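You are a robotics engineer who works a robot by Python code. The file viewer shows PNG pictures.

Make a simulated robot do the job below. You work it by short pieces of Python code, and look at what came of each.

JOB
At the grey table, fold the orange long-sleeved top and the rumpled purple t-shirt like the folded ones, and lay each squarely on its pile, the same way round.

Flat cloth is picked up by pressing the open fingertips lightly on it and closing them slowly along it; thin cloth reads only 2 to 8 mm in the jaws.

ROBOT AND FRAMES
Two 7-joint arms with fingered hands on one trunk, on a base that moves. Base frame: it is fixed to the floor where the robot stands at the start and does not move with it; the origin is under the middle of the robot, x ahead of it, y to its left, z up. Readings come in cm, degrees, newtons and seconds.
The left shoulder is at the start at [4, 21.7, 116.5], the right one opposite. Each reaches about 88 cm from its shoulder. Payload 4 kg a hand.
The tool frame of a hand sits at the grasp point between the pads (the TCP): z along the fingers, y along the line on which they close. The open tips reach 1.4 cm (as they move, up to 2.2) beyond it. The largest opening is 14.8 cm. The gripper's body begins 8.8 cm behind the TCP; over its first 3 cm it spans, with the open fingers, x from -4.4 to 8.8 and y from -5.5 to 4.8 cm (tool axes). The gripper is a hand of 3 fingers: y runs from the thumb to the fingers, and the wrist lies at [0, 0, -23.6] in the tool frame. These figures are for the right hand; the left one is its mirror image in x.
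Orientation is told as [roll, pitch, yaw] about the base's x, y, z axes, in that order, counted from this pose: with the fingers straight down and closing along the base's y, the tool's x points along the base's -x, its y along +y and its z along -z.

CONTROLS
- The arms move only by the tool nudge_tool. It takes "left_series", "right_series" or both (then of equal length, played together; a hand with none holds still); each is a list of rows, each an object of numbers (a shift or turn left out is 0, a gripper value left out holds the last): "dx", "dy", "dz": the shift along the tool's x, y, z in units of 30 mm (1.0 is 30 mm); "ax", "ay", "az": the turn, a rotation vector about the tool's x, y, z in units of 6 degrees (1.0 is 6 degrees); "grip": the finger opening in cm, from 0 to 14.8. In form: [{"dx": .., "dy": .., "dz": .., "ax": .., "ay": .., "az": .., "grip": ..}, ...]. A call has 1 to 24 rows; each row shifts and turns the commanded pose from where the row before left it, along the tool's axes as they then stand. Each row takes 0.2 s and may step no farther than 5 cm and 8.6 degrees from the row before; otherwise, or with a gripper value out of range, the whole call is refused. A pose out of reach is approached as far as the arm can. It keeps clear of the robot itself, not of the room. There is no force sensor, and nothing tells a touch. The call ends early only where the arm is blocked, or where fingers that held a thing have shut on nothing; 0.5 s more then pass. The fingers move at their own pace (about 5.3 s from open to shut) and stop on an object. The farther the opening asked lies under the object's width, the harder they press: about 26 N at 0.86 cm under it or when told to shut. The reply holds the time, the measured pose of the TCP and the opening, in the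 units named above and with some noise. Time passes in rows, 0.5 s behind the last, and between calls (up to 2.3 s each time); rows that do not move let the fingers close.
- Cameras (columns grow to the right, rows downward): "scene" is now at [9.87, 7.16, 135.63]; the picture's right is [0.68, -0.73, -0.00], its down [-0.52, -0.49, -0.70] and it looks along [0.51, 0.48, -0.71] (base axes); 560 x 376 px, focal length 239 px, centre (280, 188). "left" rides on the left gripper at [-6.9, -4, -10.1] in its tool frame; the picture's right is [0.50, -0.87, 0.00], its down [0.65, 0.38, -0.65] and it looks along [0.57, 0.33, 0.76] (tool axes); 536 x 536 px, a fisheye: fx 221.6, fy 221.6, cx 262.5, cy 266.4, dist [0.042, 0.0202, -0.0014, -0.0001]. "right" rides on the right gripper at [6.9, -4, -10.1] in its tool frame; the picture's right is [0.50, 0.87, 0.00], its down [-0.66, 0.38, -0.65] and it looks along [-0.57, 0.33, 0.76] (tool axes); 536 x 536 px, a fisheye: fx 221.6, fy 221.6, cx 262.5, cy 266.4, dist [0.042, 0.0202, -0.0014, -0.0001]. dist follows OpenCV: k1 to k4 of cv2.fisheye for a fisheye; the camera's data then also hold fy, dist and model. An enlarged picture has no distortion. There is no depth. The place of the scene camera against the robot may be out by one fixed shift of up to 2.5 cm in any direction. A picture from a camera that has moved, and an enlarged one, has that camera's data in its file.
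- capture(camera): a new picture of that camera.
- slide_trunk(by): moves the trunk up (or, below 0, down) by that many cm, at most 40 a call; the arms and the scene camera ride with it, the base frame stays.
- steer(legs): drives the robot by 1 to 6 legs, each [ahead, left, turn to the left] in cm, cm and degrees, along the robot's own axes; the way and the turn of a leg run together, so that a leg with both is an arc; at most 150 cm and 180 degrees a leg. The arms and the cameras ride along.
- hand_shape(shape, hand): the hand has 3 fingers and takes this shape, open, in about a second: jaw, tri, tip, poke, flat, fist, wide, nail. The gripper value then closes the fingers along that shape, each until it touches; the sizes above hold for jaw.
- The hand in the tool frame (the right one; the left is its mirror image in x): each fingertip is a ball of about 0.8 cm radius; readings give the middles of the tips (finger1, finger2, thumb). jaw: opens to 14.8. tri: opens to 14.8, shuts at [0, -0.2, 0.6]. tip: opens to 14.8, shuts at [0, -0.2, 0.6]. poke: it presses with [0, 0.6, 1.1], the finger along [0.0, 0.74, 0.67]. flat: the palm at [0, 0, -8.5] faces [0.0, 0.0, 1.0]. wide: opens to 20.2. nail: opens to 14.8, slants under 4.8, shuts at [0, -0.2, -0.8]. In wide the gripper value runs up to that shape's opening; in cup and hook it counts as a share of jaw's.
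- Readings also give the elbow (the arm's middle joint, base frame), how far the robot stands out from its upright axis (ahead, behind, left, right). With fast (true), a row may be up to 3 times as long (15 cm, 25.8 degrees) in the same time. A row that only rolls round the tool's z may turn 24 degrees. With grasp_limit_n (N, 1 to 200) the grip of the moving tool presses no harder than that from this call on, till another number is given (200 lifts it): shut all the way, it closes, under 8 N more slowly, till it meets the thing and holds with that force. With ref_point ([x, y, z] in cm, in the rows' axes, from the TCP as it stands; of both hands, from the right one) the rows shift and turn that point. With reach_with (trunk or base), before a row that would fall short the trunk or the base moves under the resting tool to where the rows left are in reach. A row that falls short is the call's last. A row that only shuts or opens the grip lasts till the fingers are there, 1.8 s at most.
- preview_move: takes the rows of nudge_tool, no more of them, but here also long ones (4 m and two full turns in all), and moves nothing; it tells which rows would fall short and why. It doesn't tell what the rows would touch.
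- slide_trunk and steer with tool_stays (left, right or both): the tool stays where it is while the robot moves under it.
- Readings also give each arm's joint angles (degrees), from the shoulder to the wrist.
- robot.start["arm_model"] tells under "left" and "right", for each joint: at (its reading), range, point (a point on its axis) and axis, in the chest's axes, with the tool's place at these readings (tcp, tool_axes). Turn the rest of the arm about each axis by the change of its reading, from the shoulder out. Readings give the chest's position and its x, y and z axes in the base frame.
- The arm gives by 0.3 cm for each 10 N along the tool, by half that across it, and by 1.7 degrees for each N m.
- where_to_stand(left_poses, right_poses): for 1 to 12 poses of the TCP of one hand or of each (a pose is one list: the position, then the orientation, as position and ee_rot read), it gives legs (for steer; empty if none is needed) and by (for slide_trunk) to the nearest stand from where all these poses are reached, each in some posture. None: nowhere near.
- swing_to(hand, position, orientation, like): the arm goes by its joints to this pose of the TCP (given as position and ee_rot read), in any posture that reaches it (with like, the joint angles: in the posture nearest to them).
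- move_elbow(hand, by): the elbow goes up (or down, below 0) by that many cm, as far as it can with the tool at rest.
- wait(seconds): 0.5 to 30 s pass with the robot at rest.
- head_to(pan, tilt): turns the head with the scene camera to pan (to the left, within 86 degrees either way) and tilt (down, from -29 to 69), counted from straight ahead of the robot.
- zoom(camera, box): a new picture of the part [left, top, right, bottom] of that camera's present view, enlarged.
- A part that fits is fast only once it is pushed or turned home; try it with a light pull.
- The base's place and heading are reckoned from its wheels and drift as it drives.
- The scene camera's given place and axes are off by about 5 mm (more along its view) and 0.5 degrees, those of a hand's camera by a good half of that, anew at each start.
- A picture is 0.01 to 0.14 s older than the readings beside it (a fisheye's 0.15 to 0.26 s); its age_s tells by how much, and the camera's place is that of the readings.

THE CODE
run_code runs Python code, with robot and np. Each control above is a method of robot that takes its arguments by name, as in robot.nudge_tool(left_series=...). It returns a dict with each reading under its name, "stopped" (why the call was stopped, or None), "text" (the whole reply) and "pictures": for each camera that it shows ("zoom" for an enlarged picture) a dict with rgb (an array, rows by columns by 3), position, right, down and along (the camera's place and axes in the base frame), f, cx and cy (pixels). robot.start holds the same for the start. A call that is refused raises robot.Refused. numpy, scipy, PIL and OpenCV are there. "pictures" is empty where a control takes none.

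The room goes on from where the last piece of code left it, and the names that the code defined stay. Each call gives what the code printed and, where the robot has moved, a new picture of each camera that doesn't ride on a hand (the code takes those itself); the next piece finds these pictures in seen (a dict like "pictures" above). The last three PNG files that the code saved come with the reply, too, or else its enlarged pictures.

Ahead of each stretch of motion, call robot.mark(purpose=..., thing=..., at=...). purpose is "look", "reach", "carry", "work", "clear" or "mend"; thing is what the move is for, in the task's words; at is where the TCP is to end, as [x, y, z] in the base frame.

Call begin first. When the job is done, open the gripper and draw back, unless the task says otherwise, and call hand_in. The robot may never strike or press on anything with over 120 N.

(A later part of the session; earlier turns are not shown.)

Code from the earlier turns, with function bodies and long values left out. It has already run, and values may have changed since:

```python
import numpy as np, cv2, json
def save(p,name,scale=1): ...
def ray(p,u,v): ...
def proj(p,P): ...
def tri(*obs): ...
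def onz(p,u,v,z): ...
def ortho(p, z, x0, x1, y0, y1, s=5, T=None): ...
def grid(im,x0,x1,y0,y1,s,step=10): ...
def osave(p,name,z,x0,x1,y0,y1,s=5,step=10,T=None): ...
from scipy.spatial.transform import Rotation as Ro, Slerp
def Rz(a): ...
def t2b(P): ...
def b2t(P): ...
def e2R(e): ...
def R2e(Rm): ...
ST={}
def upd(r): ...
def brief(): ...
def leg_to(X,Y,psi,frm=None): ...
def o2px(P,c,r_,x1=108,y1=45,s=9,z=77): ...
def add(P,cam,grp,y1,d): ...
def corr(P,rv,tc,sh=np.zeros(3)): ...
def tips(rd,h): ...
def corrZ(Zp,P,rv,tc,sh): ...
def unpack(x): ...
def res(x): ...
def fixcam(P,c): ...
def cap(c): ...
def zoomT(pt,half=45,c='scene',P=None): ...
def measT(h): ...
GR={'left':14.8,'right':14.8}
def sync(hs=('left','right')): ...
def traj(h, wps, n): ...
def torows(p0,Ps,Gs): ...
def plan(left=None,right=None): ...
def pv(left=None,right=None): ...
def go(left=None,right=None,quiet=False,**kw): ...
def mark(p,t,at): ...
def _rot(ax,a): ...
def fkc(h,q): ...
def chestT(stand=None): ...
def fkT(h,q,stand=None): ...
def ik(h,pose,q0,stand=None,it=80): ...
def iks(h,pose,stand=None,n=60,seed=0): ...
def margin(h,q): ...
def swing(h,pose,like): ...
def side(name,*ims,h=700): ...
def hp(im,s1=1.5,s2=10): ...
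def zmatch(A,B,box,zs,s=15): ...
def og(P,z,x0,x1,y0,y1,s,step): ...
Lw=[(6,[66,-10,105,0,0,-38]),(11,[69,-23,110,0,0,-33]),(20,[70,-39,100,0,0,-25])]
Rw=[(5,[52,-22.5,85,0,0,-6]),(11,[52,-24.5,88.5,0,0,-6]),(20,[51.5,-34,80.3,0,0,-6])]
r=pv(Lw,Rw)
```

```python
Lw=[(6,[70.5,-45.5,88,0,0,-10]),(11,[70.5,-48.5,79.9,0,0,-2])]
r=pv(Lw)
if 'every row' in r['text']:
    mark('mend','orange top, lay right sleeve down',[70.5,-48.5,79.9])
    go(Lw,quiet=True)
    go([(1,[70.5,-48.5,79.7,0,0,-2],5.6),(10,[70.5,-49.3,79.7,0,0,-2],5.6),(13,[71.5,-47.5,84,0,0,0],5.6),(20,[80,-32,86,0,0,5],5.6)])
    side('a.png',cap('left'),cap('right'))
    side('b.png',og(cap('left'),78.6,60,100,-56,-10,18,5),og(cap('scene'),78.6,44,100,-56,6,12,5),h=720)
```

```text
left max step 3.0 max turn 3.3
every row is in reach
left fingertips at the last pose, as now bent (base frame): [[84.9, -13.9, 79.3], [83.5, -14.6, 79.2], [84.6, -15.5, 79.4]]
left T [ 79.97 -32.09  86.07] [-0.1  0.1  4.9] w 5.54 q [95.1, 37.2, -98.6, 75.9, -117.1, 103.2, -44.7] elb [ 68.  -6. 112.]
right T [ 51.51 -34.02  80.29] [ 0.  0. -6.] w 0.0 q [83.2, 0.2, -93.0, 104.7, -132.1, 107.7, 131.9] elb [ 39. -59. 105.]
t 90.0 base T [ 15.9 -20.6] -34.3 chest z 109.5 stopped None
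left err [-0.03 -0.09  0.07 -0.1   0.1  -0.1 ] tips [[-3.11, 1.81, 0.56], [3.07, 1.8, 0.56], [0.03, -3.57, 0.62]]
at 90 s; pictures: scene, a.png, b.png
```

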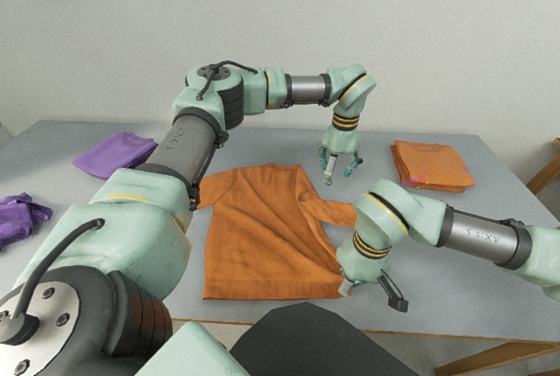

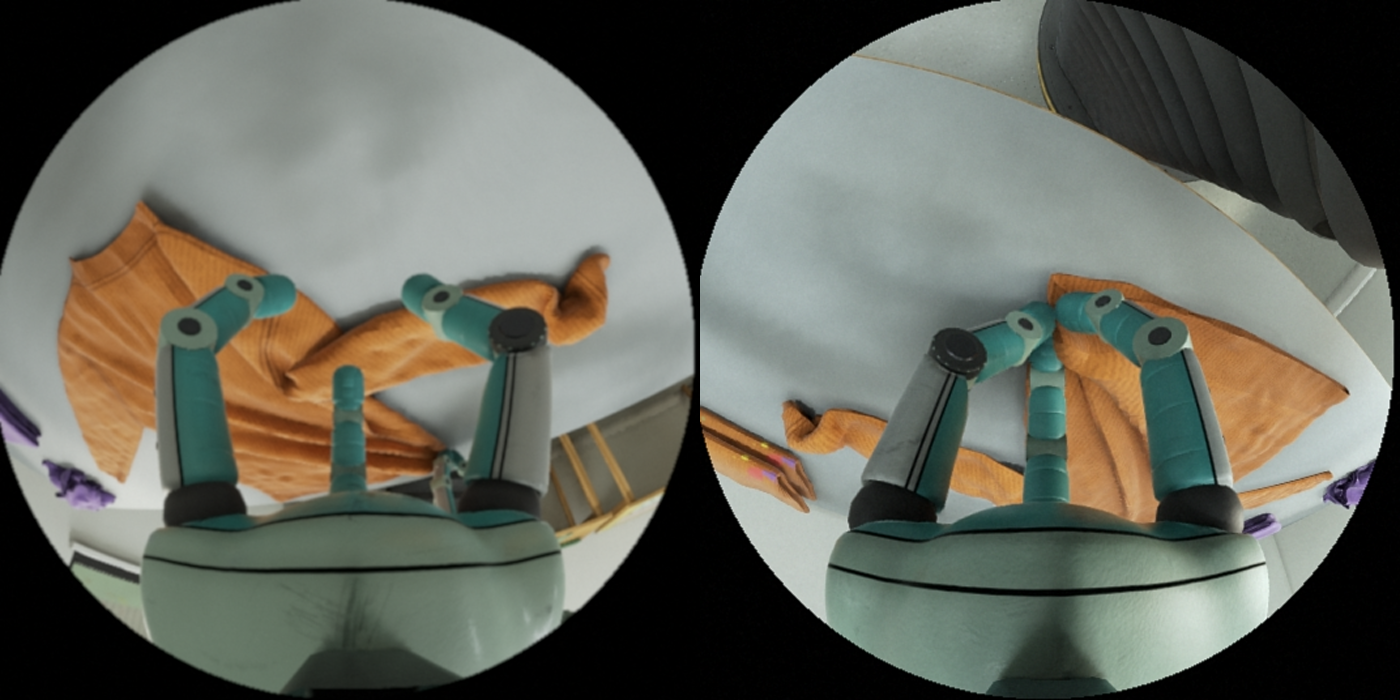

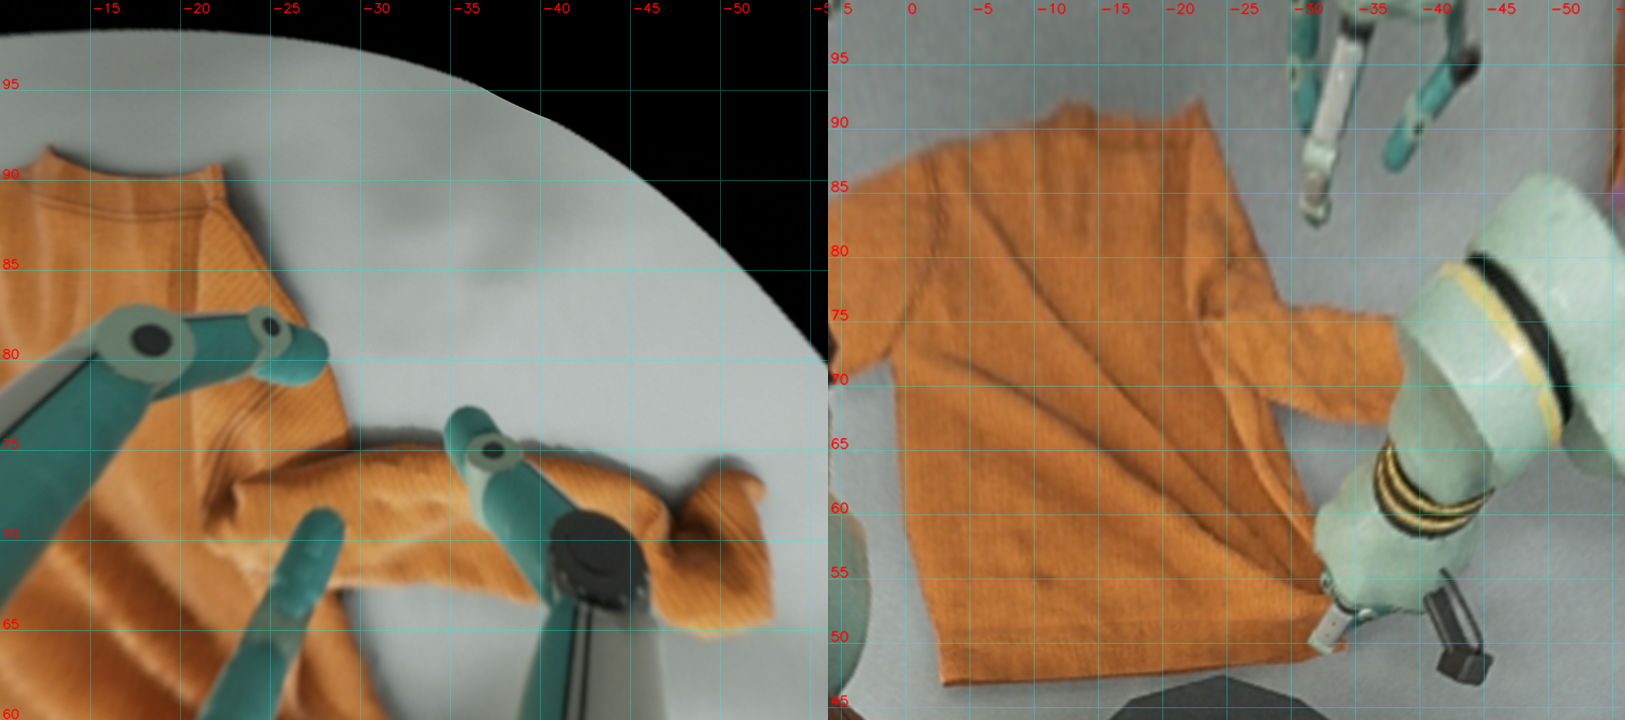

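```python
def PO(x,y,z,yaw,tilt=0,tdir=0):
    # tilt: fingers lean by this many degrees toward the direction tdir (table axes)
    a=np.radians(tdir); ax=np.array([np.sin(a),-np.cos(a),0])
    Rm=Ro.from_rotvec(ax*np.radians(tilt)).as_matrix()@e2R([0,0,yaw]); e=R2e(Rm)
    e[2]+=360*np.round((yaw-e[2])/360)
    return [x,y,z,*e]
print(e2R(PO(0,0,0,30,20,0)[3:])[:,2])
def tipoff(yaw,w,k):
    # table-axes offset of a tip (k=0 thumb, 1, 2 fingers: counter-clockwise)
    a=np.radians(yaw-90+120*k); return (0.8+0.5*w)*np.array([np.cos(a),np.sin(a)])
def tipsT(h): return b2t(tips(ST,h)).round(1)
mark('reach','orange top, right shoulder',[79.9,-28.9,79.5])
go([(4,[79.9,-29.2,81.5,0,0,22],5.0),(7,[79.9,-28.9,79.47,0,0,24],5.0)],quiet=True)
print(tipsT('left'),measT('left').round(2))
A=zoomT([80,-28,78.3],110,'left')
go([(1,[79.95,-28.85,79.5,0,0,24],0),(9,[81.1,-27.1,79.5,0,0,24],0),(11,[81.1,-27.1,79.5,0,0,24],0)])
side('a.png',A,zoomT([81,-27,78.3],110,'left'))
side('b.png',zoomT([80,-27,80],45),h=600)
```

```text
[ 3.42020143e-01  2.77555756e-17 -9.39692621e-01]
[[ 81.8 -26.4  79.1]
 [ 76.5 -28.7  79.1]
 [ 81.3 -32.   79.1]] [ 79.9  -28.94  79.75  -0.1    0.1   23.7 ]
left T [ 81.05 -27.28  79.82] [-0.2  0.2 23.7] w 0.0 q [87.3, 43.5, -96.4, 78.6, -120.0, 97.3, -26.3] elb [ 68.  -2. 108.]
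right T [ 51.49 -34.02  80.31] [ 0.  -0.1 -6. ] w 0.0 q [83.2, 0.2, -93.0, 104.6, -132.0, 107.7, 131.8] elb [ 39. -59. 105.]
t 96.4 base T [ 15.9 -20.6] -34.3 chest z 109.5 stopped None
left err [-0.05 -0.18  0.32 -0.2   0.2  -0.3 ] tips [[-0.69, 0.51, 0.79], [0.76, 0.34, 0.62], [-0.05, -0.22, 0.57]]
at 96 s; pictures: scene, a.png, b.png
```

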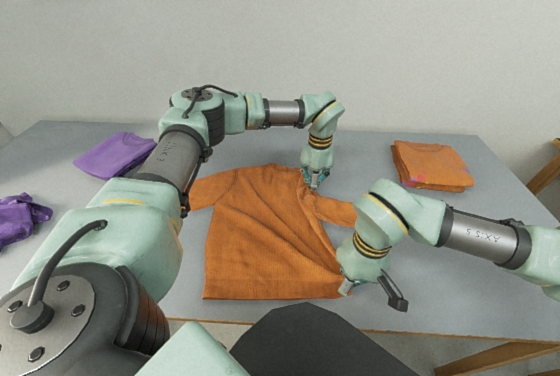

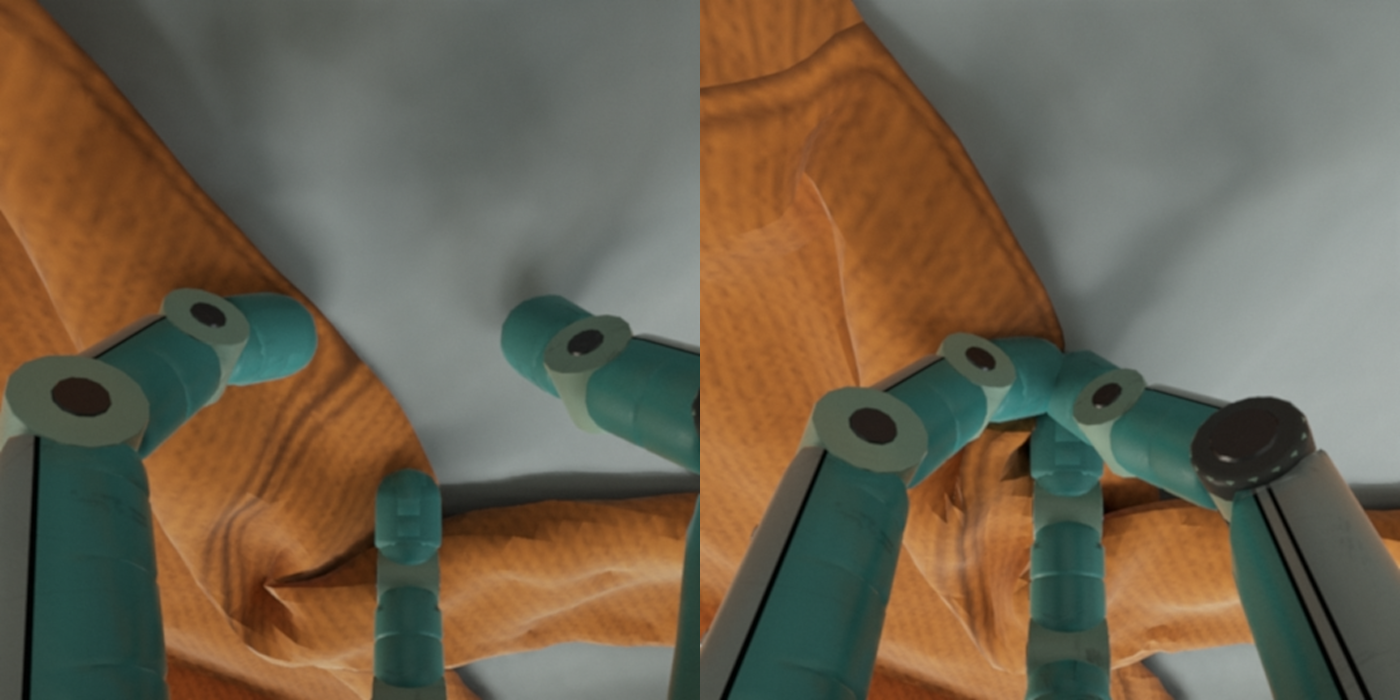

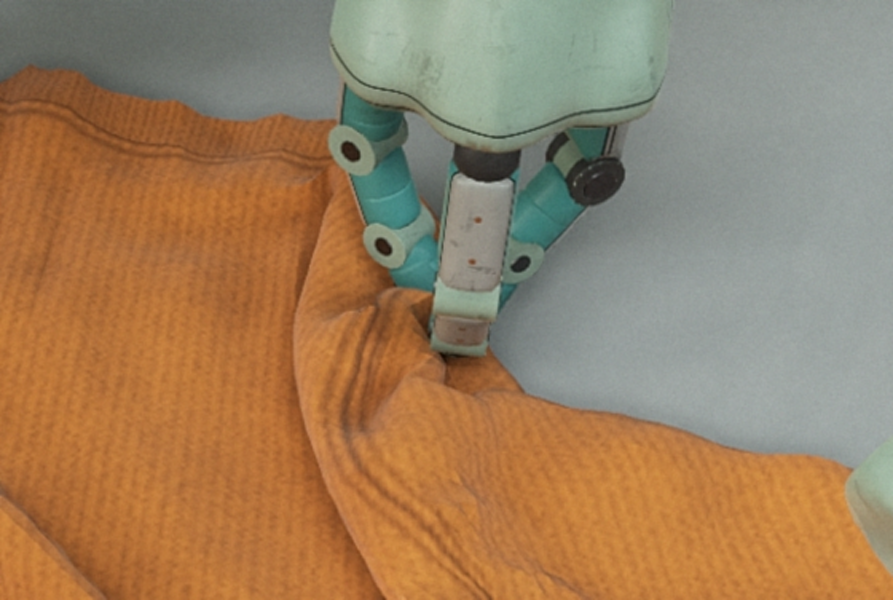

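```python
GR['left']=0
Lw=[(3,PO(82,-28.5,81.3,28)),(12,PO(89,-33.3,80.8,60,10,-25))]
Rw=[(3,[52,-34.2,80.6,0,0,-6]),(12,[56.5,-35,80.5,0,0,-6])]
r=pv(Lw,Rw)
if 'every row' in r['text']:
    mark('mend','orange top, pull right side flat',[89,-33.3,80.8])
    go(Lw,Rw)
    side('a.png',cap('left'),cap('right'))
    side('b.png',og(cap('left'),78.6,44,100,-46,6,12,5),og(cap('scene'),78.6,44,100,-46,6,12,5),h=672)
```

```text
left max step 1.3 max turn 5.1
right max step 0.7 max turn 0.0
every row is in reach
left fingertips at the last pose, as now bent (base frame): [[94.5, 7.4, 80.1], [94.5, 5.9, 80.2], [95.1, 6.6, 80.3]]
right fingertips at the last pose, as now bent (base frame): [[64.5, -8.1, 79.8], [66.3, -7.8, 79.8], [66.0, -8.6, 79.8]]
left T [ 89.04 -33.35  80.85] [-10.   -0.9  60.1] w 0.0 q [85.2, 32.9, -90.4, 57.8, -125.1, 91.7, 3.2] elb [ 68.  -9. 107.]
right T [ 56.5  -35.05  80.57] [ 0.  0. -6.] w 0.0 q [84.6, -2.5, -93.0, 92.2, -129.3, 105.8, 123.1] elb [ 40. -58. 106.]
t 99.3 base T [ 15.9 -20.6] -34.3 chest z 109.5 stopped None
left err [ 0.04 -0.05  0.05 -0.04 -0.03  0.02] tips [[-0.69, 0.51, 0.79], [0.82, 0.5, 0.66], [0.09, -0.1, 0.55]]
right err [ 0.   -0.05  0.07  0.    0.    0.  ] tips [[1.17, 0.85, 0.73], [-0.6, 0.49, 0.71], [-0.03, -0.23, 0.72]]
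at 99 s; pictures: scene, a.png, b.png
```

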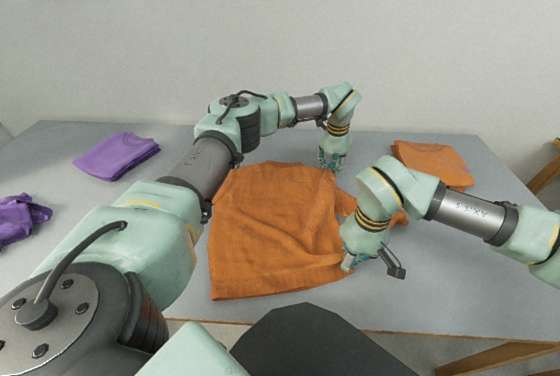

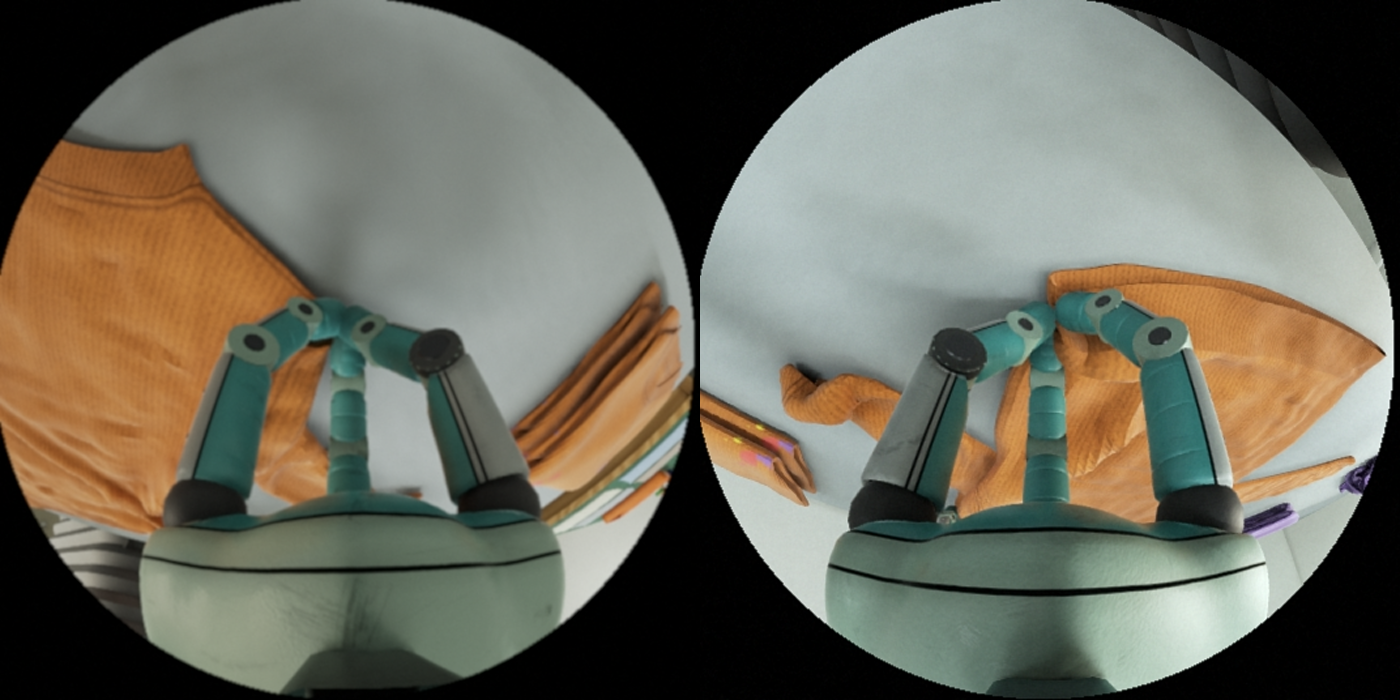

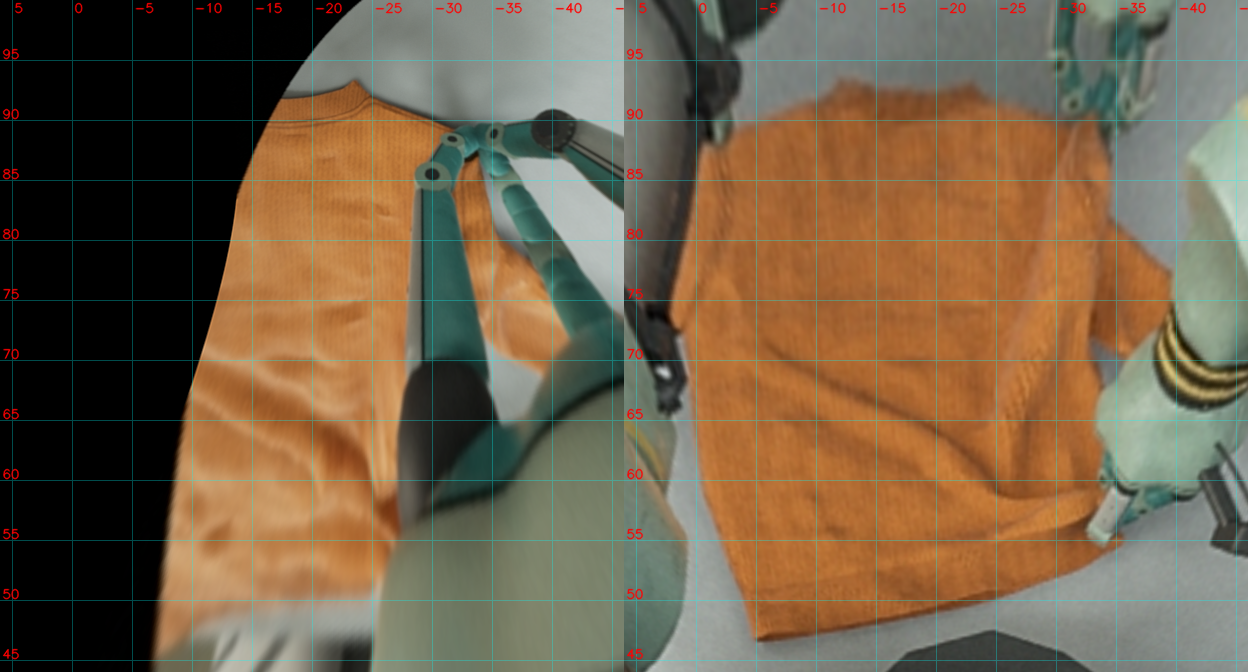

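```python
Lw=[(7,PO(88.7,-26.8,85.8,60,8,-25)),(14,PO(88.5,-20.7,81.0,60,4,-25))]
Rw=[(7,[56,-28.8,85.5,0,0,-6]),(14,[55.7,-23.0,81.0,0,0,-6])]
r=pv(Lw,Rw)
if 'every row' in r['text']:
    mark('work','orange top, fold right side in',[88.5,-20.7,81])
    go(Lw,Rw)
    side('a.png',cap('left'),cap('right'))
    side('b.png',og(cap('left'),79,44,100,-40,6,12,5),og(cap('right'),79,44,100,-40,6,12,5),og(cap('scene'),79,44,100,-40,6,12,5),h=672)
```

```text
left max step 1.6 max turn 0.8
right max step 1.5 max turn 0.0
every row is in reach
left fingertips at the last pose, as now bent (base frame): [[88.8, 18.6, 80.4], [88.6, 17.1, 80.4], [89.3, 17.9, 80.5]]
right fingertips at the last pose, as now bent (base frame): [[58.8, 2.5, 80.3], [60.6, 2.8, 80.3], [60.3, 1.9, 80.3]]
left T [ 88.55 -20.73  81.05] [-4.3 -0.5 59.9] w 0.0 q [86.6, 48.5, -92.9, 68.5, -121.7, 96.2, -4.3] elb [ 68.   1. 108.]
right T [ 55.65 -23.09  81.06] [ 0.  0. -6.] w 0.0 q [83.9, -18.0, -92.8, 86.7, -130.4, 107.6, 132.2] elb [ 43. -48. 106.]
t 102.5 base T [ 15.9 -20.6] -34.3 chest z 109.5 stopped None
left err [ 0.05 -0.03  0.05 -0.32 -0.15 -0.11] tips [[-0.69, 0.51, 0.79], [0.82, 0.5, 0.66], [0.09, -0.1, 0.55]]
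right err [-0.05 -0.09  0.06  0.    0.    0.  ] tips [[1.17, 0.85, 0.73], [-0.6, 0.49, 0.71], [-0.03, -0.23, 0.72]]
at 103 s; pictures: scene, a.png, b.png
```

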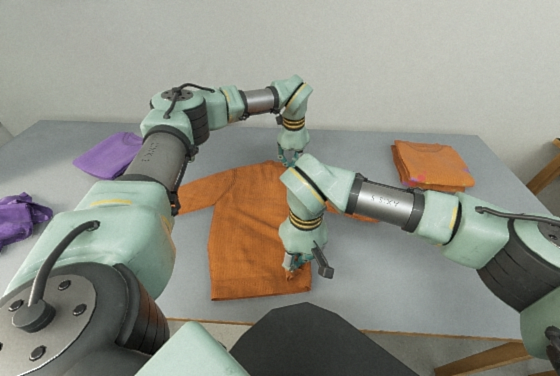

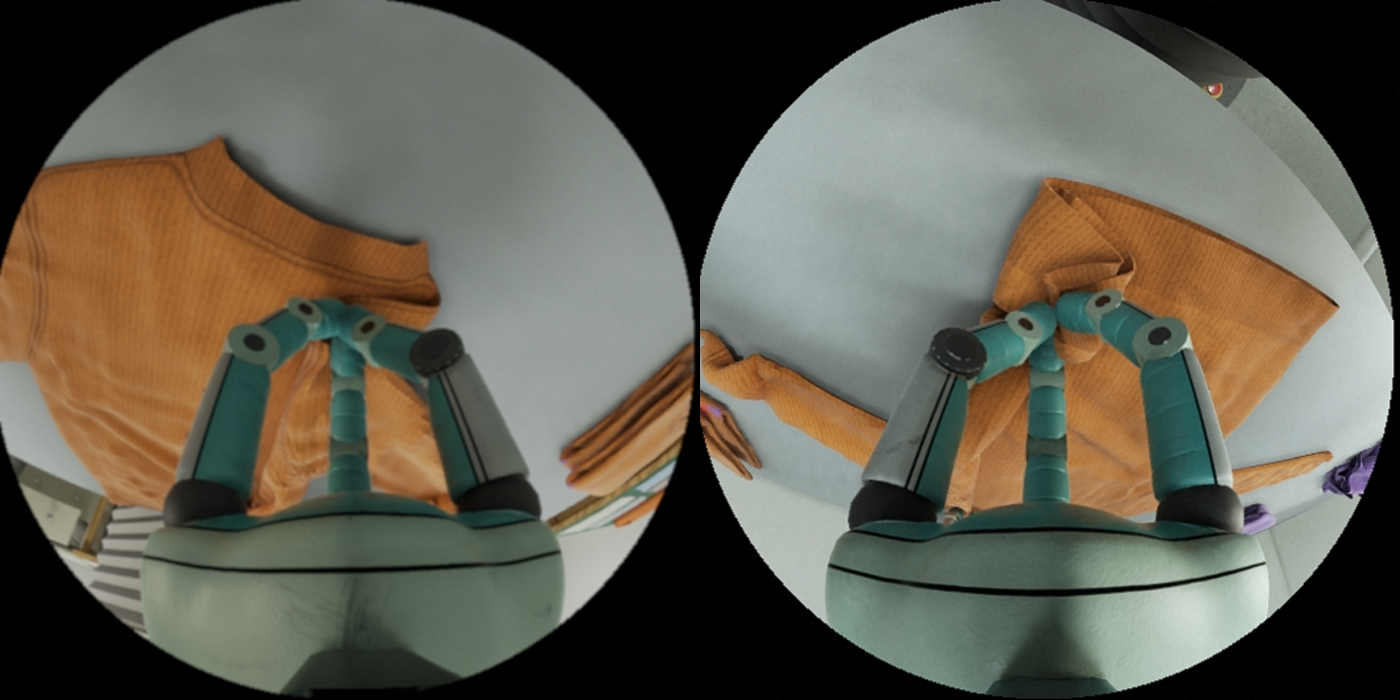

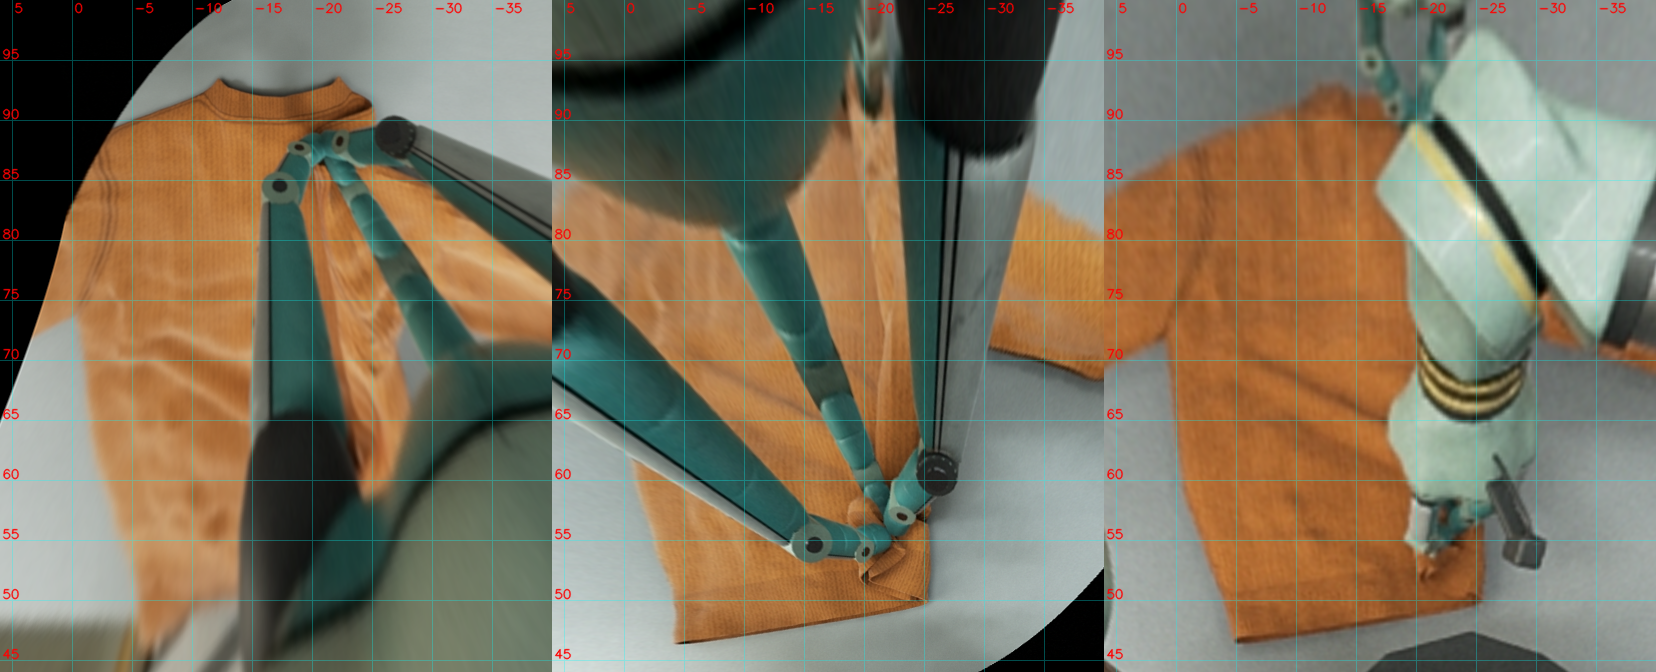

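```python
mark('clear','orange top, right flap',[64,-44,88])
Lw=[(1,PO(88.5,-20.7,80.8,60,4,-25),4.0),(7,PO(88.5,-20.7,80.8,60,3,-25),4.0),(11,PO(88,-19,87,70),5.0),(20,PO(86,2,87,100),5.0)]
Rw=[(1,[55.6,-23.0,80.5,0,0,-6],5.6),(10,[53.3,-23.6,80.4,0,0,-6],5.6),(14,[54,-26,87,0,0,0],5.6),(20,[63,-43,88,0,0,10],5.6)]
r=pv(Lw,Rw)
if 'every row' in r['text']:
    go(Lw,Rw)
    side('a.png',cap('left'),cap('right'))
    side('b.png',og(cap('left'),78.6,44,100,-36,20,12,5),og(cap('scene'),78.8,44,100,-56,10,12,5),h=672)
    side('c.png',og(cap('right'),78.8,54,84,-56,-26,22,2),zoomT([70,-24,79],100),h=660)
```

```text
left max step 3.3 max turn 4.5
right max step 4.5 max turn 2.2
every row is in reach
left fingertips at the last pose, as now bent (base frame): [[76.7, 37.8, 86.4], [77.5, 36.5, 86.5], [77.6, 37.5, 86.5]]
right fingertips at the last pose, as now bent (base frame): [[73.7, -13.1, 87.3], [75.4, -12.3, 87.3], [75.3, -13.2, 87.3]]
left T [86.01  2.   87.11] [-0.1 -0.2 99.8] w 4.98 q [95.3, 75.0, -94.6, 77.7, -125.0, 110.5, 11.1] elb [ 61.  16. 111.]
right T [ 62.97 -43.09  88.07] [ 0.1 -0.2  9.9] w 5.74 q [94.5, -0.5, -92.8, 74.3, -119.0, 106.7, 86.3] elb [ 39. -59. 112.]
t 107.9 base T [ 15.9 -20.6] -34.3 chest z 109.64 stopped None
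left err [ 0.01  0.    0.11 -0.1  -0.2  -0.2 ] tips [[-2.78, 1.64, 0.65], [2.77, 1.6, 0.6], [0.01, -3.3, 0.63]]
right err [-0.03 -0.09  0.07  0.1  -0.2  -0.1 ] tips [[3.16, 1.83, 0.59], [-3.14, 1.79, 0.64], [0.03, -3.71, 0.66]]
at 108 s; pictures: scene, a.png, b.png, c.png
```

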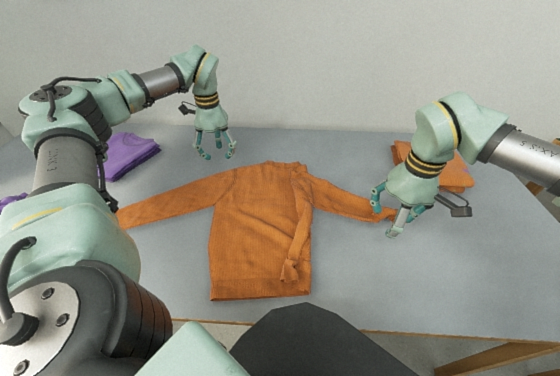

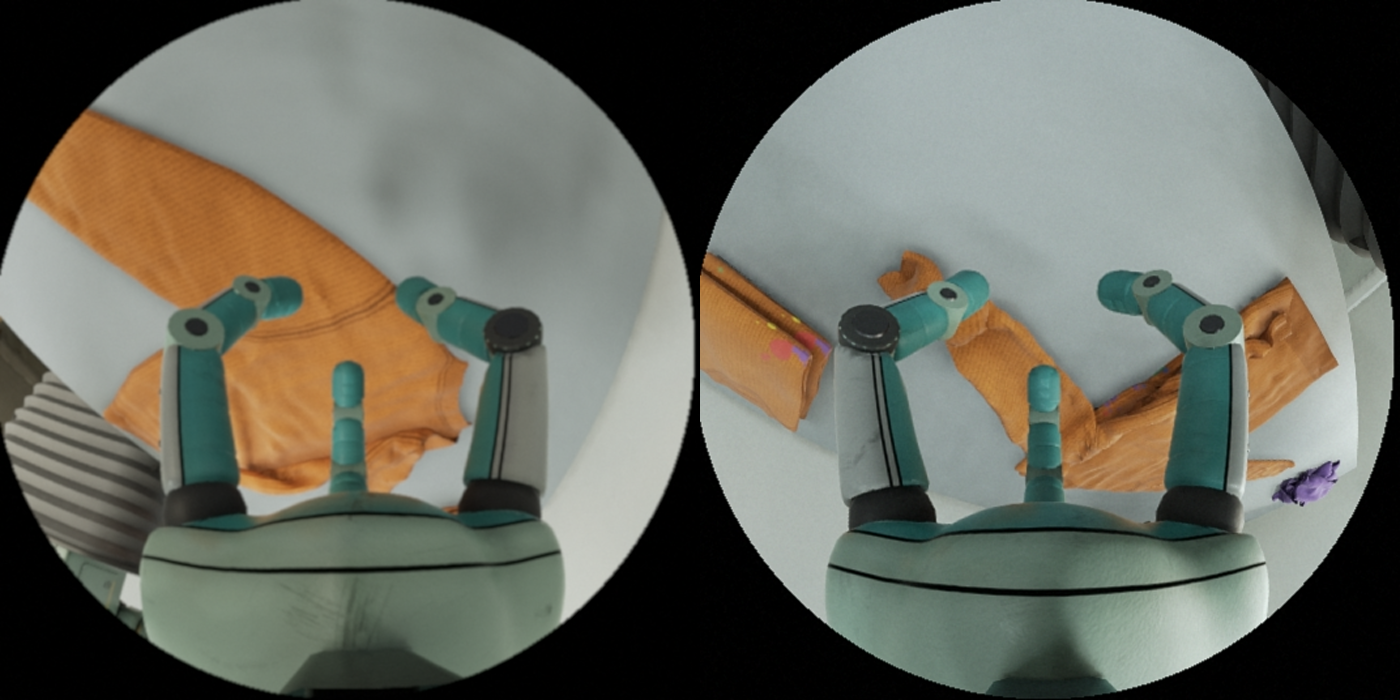

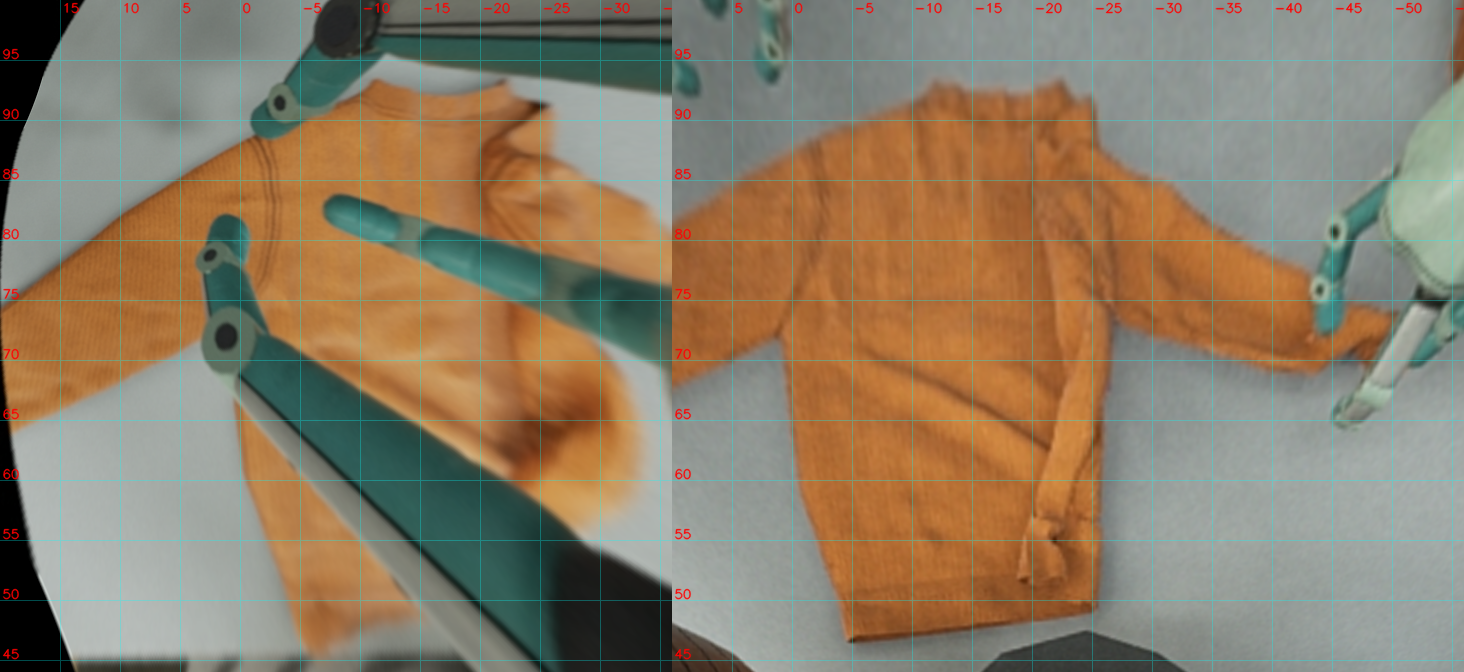

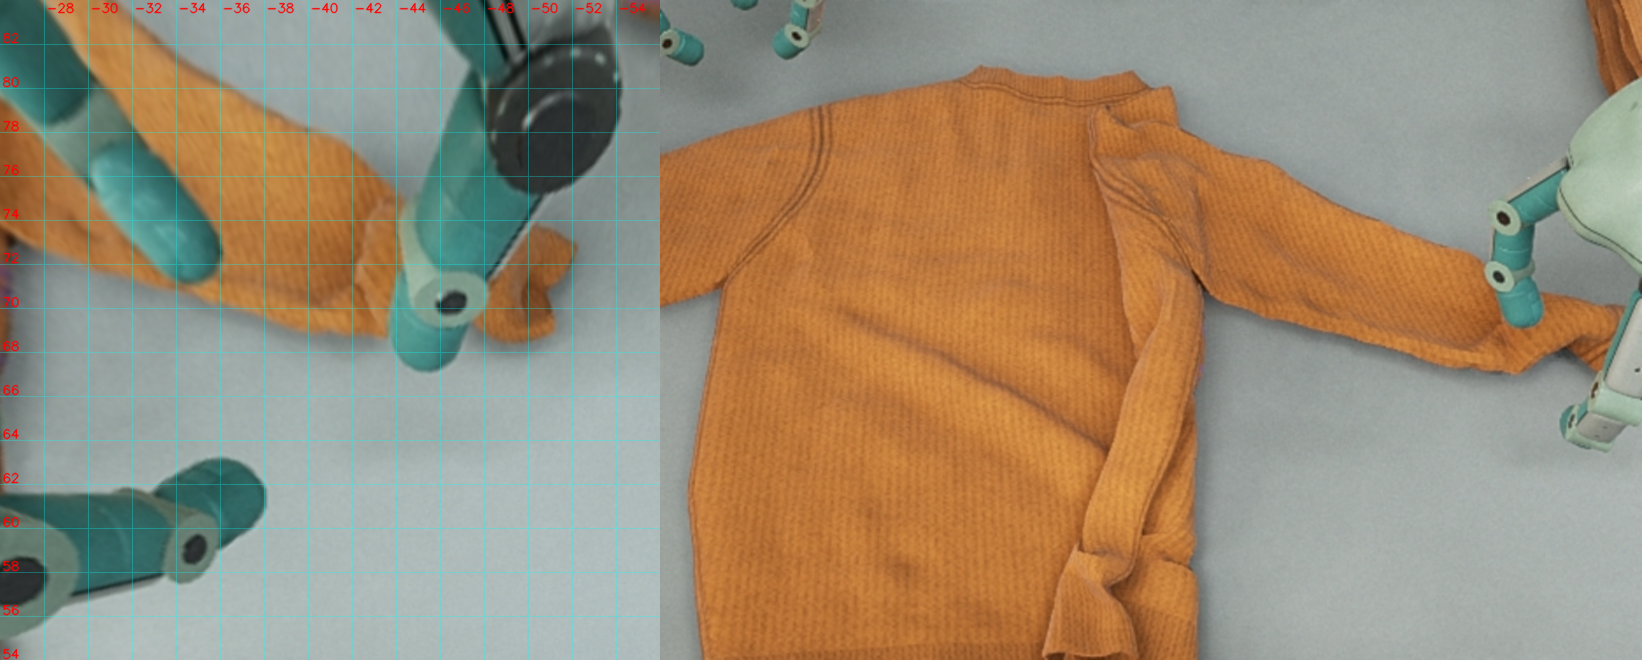

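```python
Za=zoomT([71,-48,79],45); 
side('b.png',og(Za,79.3,62,80,-56,-38,36,2),zoomT([71,-48,79],60,'right'),h=650)
Rw=[(5,PO(70,-47.3,84.5,25,5,0),6.2),(9,PO(70.7,-47.8,79.75,28,5,0),6.2)]
r=pv(None,Rw)
print(fkT('right',ST['right_joint angles'])[2][1].round(1),fkT('left',ST['left_joint angles'])[2][1].round(1))
```

```text
right max step 2.5 max turn 4.4
every row is in reach
right fingertips at the last pose, as now bent (base frame): [[80.9, -15.5, 78.9], [84.7, -10.5, 79.4], [87.1, -16.4, 79.4]]
[  7.4 -40.9 109.7] [ 31.9  -5.2 109.7]
at 108 s; pictures: scene, b.png
```

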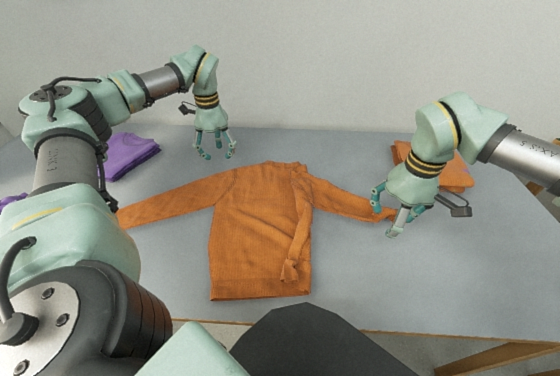

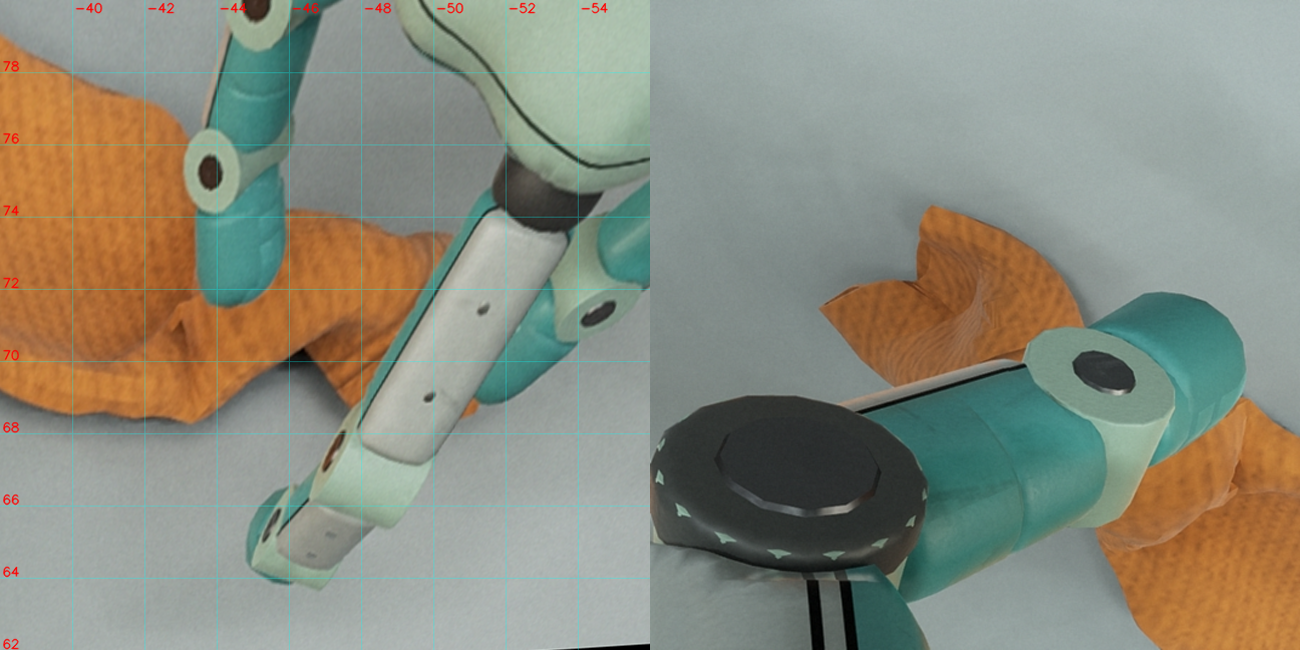

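```python
mark('reach','orange top, right cuff',[70.9,-48.3,79.75])
Rw=[(5,PO(70.2,-47.8,84.5,25,5,0),6.2),(9,PO(70.9,-48.3,79.75,28,5,0),6.2),(10,PO(70.9,-48.3,79.72,28,5,0),0),(21,PO(70.9,-48.3,79.6,28,5,0),0)]
go(None,Rw)
A=zoomT([70.9,-48.3,79],110,'right')
Rw=[(4,PO(70.9,-47,85,25,10,5)),(10,PO(71,-36,98,10,22,12)),(15,PO(71.5,-24,105,-5,28,20)),(19,PO(71,-15,102,-15,28,22))]
r=pv(None,Rw)
side('a.png',A)
```

```text
left T [86.01  1.99 87.11] [-0.1 -0.3 99.7] w 4.98 q [95.3, 74.9, -94.6, 77.7, -125.0, 110.5, 11.1] elb [ 61.  16. 111.]
right T [ 71.03 -48.38  79.74] [-2.5 -4.6 28.1] w 0.04 q [86.1, -8.2, -96.9, 44.8, -117.7, 92.7, 53.3] elb [ 41. -54. 107.]
t 115.1 base T [ 15.9 -20.6] -34.3 chest z 109.64 stopped None
right err [ 0.13 -0.08  0.14 -0.15 -0.19  0.01] tips [[0.97, 0.71, 0.69], [-1.12, 0.73, 0.58], [0.0, -0.74, 0.66]]
right max step 3.2 max turn 3.8
right hand would fall short: row 17, 18, 19 (row 17: joint 2 at its end (1 is at the shoulder); short by 0.8 cm and 1.0 degrees; no clear posture reaches the last pose from here; it does with the base 7.1 cm ahead and 7.1 to the left; it does with the tool turned by [14.0, 1.0, 6.0] degrees about the base axes; with reach_with the robot looks for a place from which the rows are in reach)
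right fingertips at the last pose, as now bent (base frame): [[69.9, 16.6, 101.3], [71.9, 16.7, 102.1], [71.1, 15.3, 101.3]]
at 115 s; pictures: scene, a.png
```

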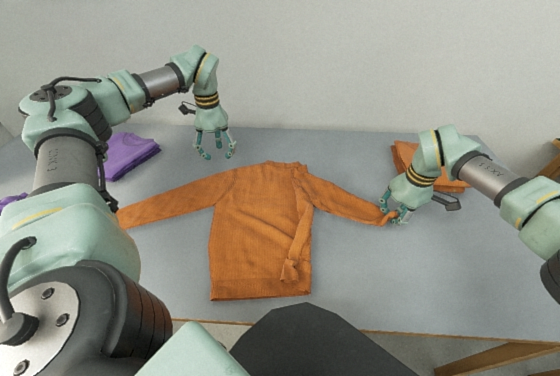

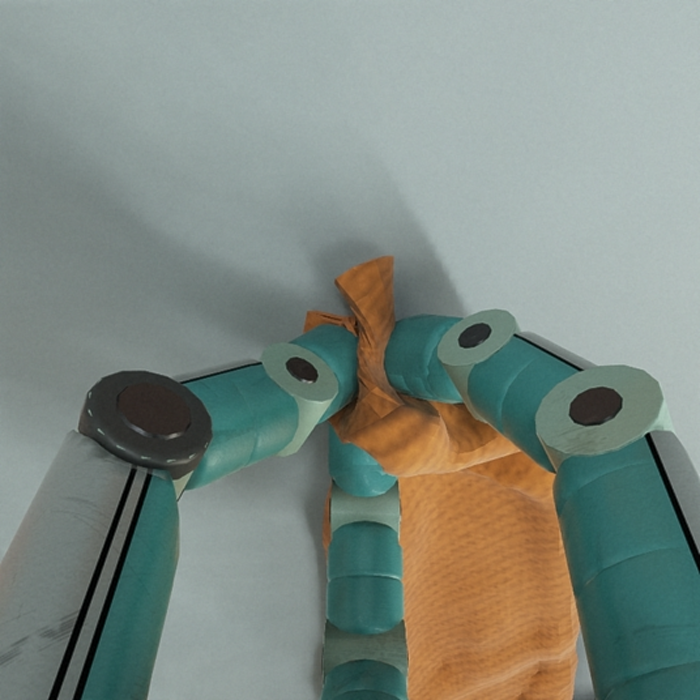

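```python
GR['right']=0
Rw=[(4,PO(70.9,-47,85,25,10,10)),(10,PO(71,-36,98,10,22,30)),(15,PO(71.5,-24,104.5,-5,33,45)),(19,PO(71,-15.5,102,-15,38,50))]
r=pv(None,Rw)
if 'every row' in r['text']:
    mark('work','orange top, fold right sleeve in',[52,-16,81.5])
    go(None,Rw)
    side('a.png',cap('left'),cap('right'))
    side('b.png',og(cap('scene'),78.8,44,100,-46,10,12,5),zoomT([72,-22,82],100),h=660)
```

```text
right max step 3.3 max turn 4.7
every row is in reach
right fingertips at the last pose, as now bent (base frame): [[70.0, 16.2, 101.7], [72.0, 16.3, 102.3], [71.3, 15.1, 101.2]]
left T [86.02  1.97 87.11] [-0.1 -0.3 99.7] w 4.98 q [95.8, 74.9, -94.6, 77.8, -125.3, 111.1, 11.0] elb [ 61.  16. 110.]
right T [ 71.02 -15.59 102.07] [ 35.3 -15.1 -19.8] w 0.05 q [92.0, -21.4, -68.4, 68.4, -124.2, 85.5, 134.6] elb [ 43. -46. 112.]
t 119.4 base T [ 15.9 -20.6] -34.3 chest z 109.39 stopped None
right err [ 0.02 -0.09  0.07 -0.   -0.02  0.02] tips [[1.09, 0.61, 0.67], [-0.94, 0.75, 0.6], [-0.08, -0.51, 0.57]]
at 120 s; pictures: scene, a.png, b.png
```

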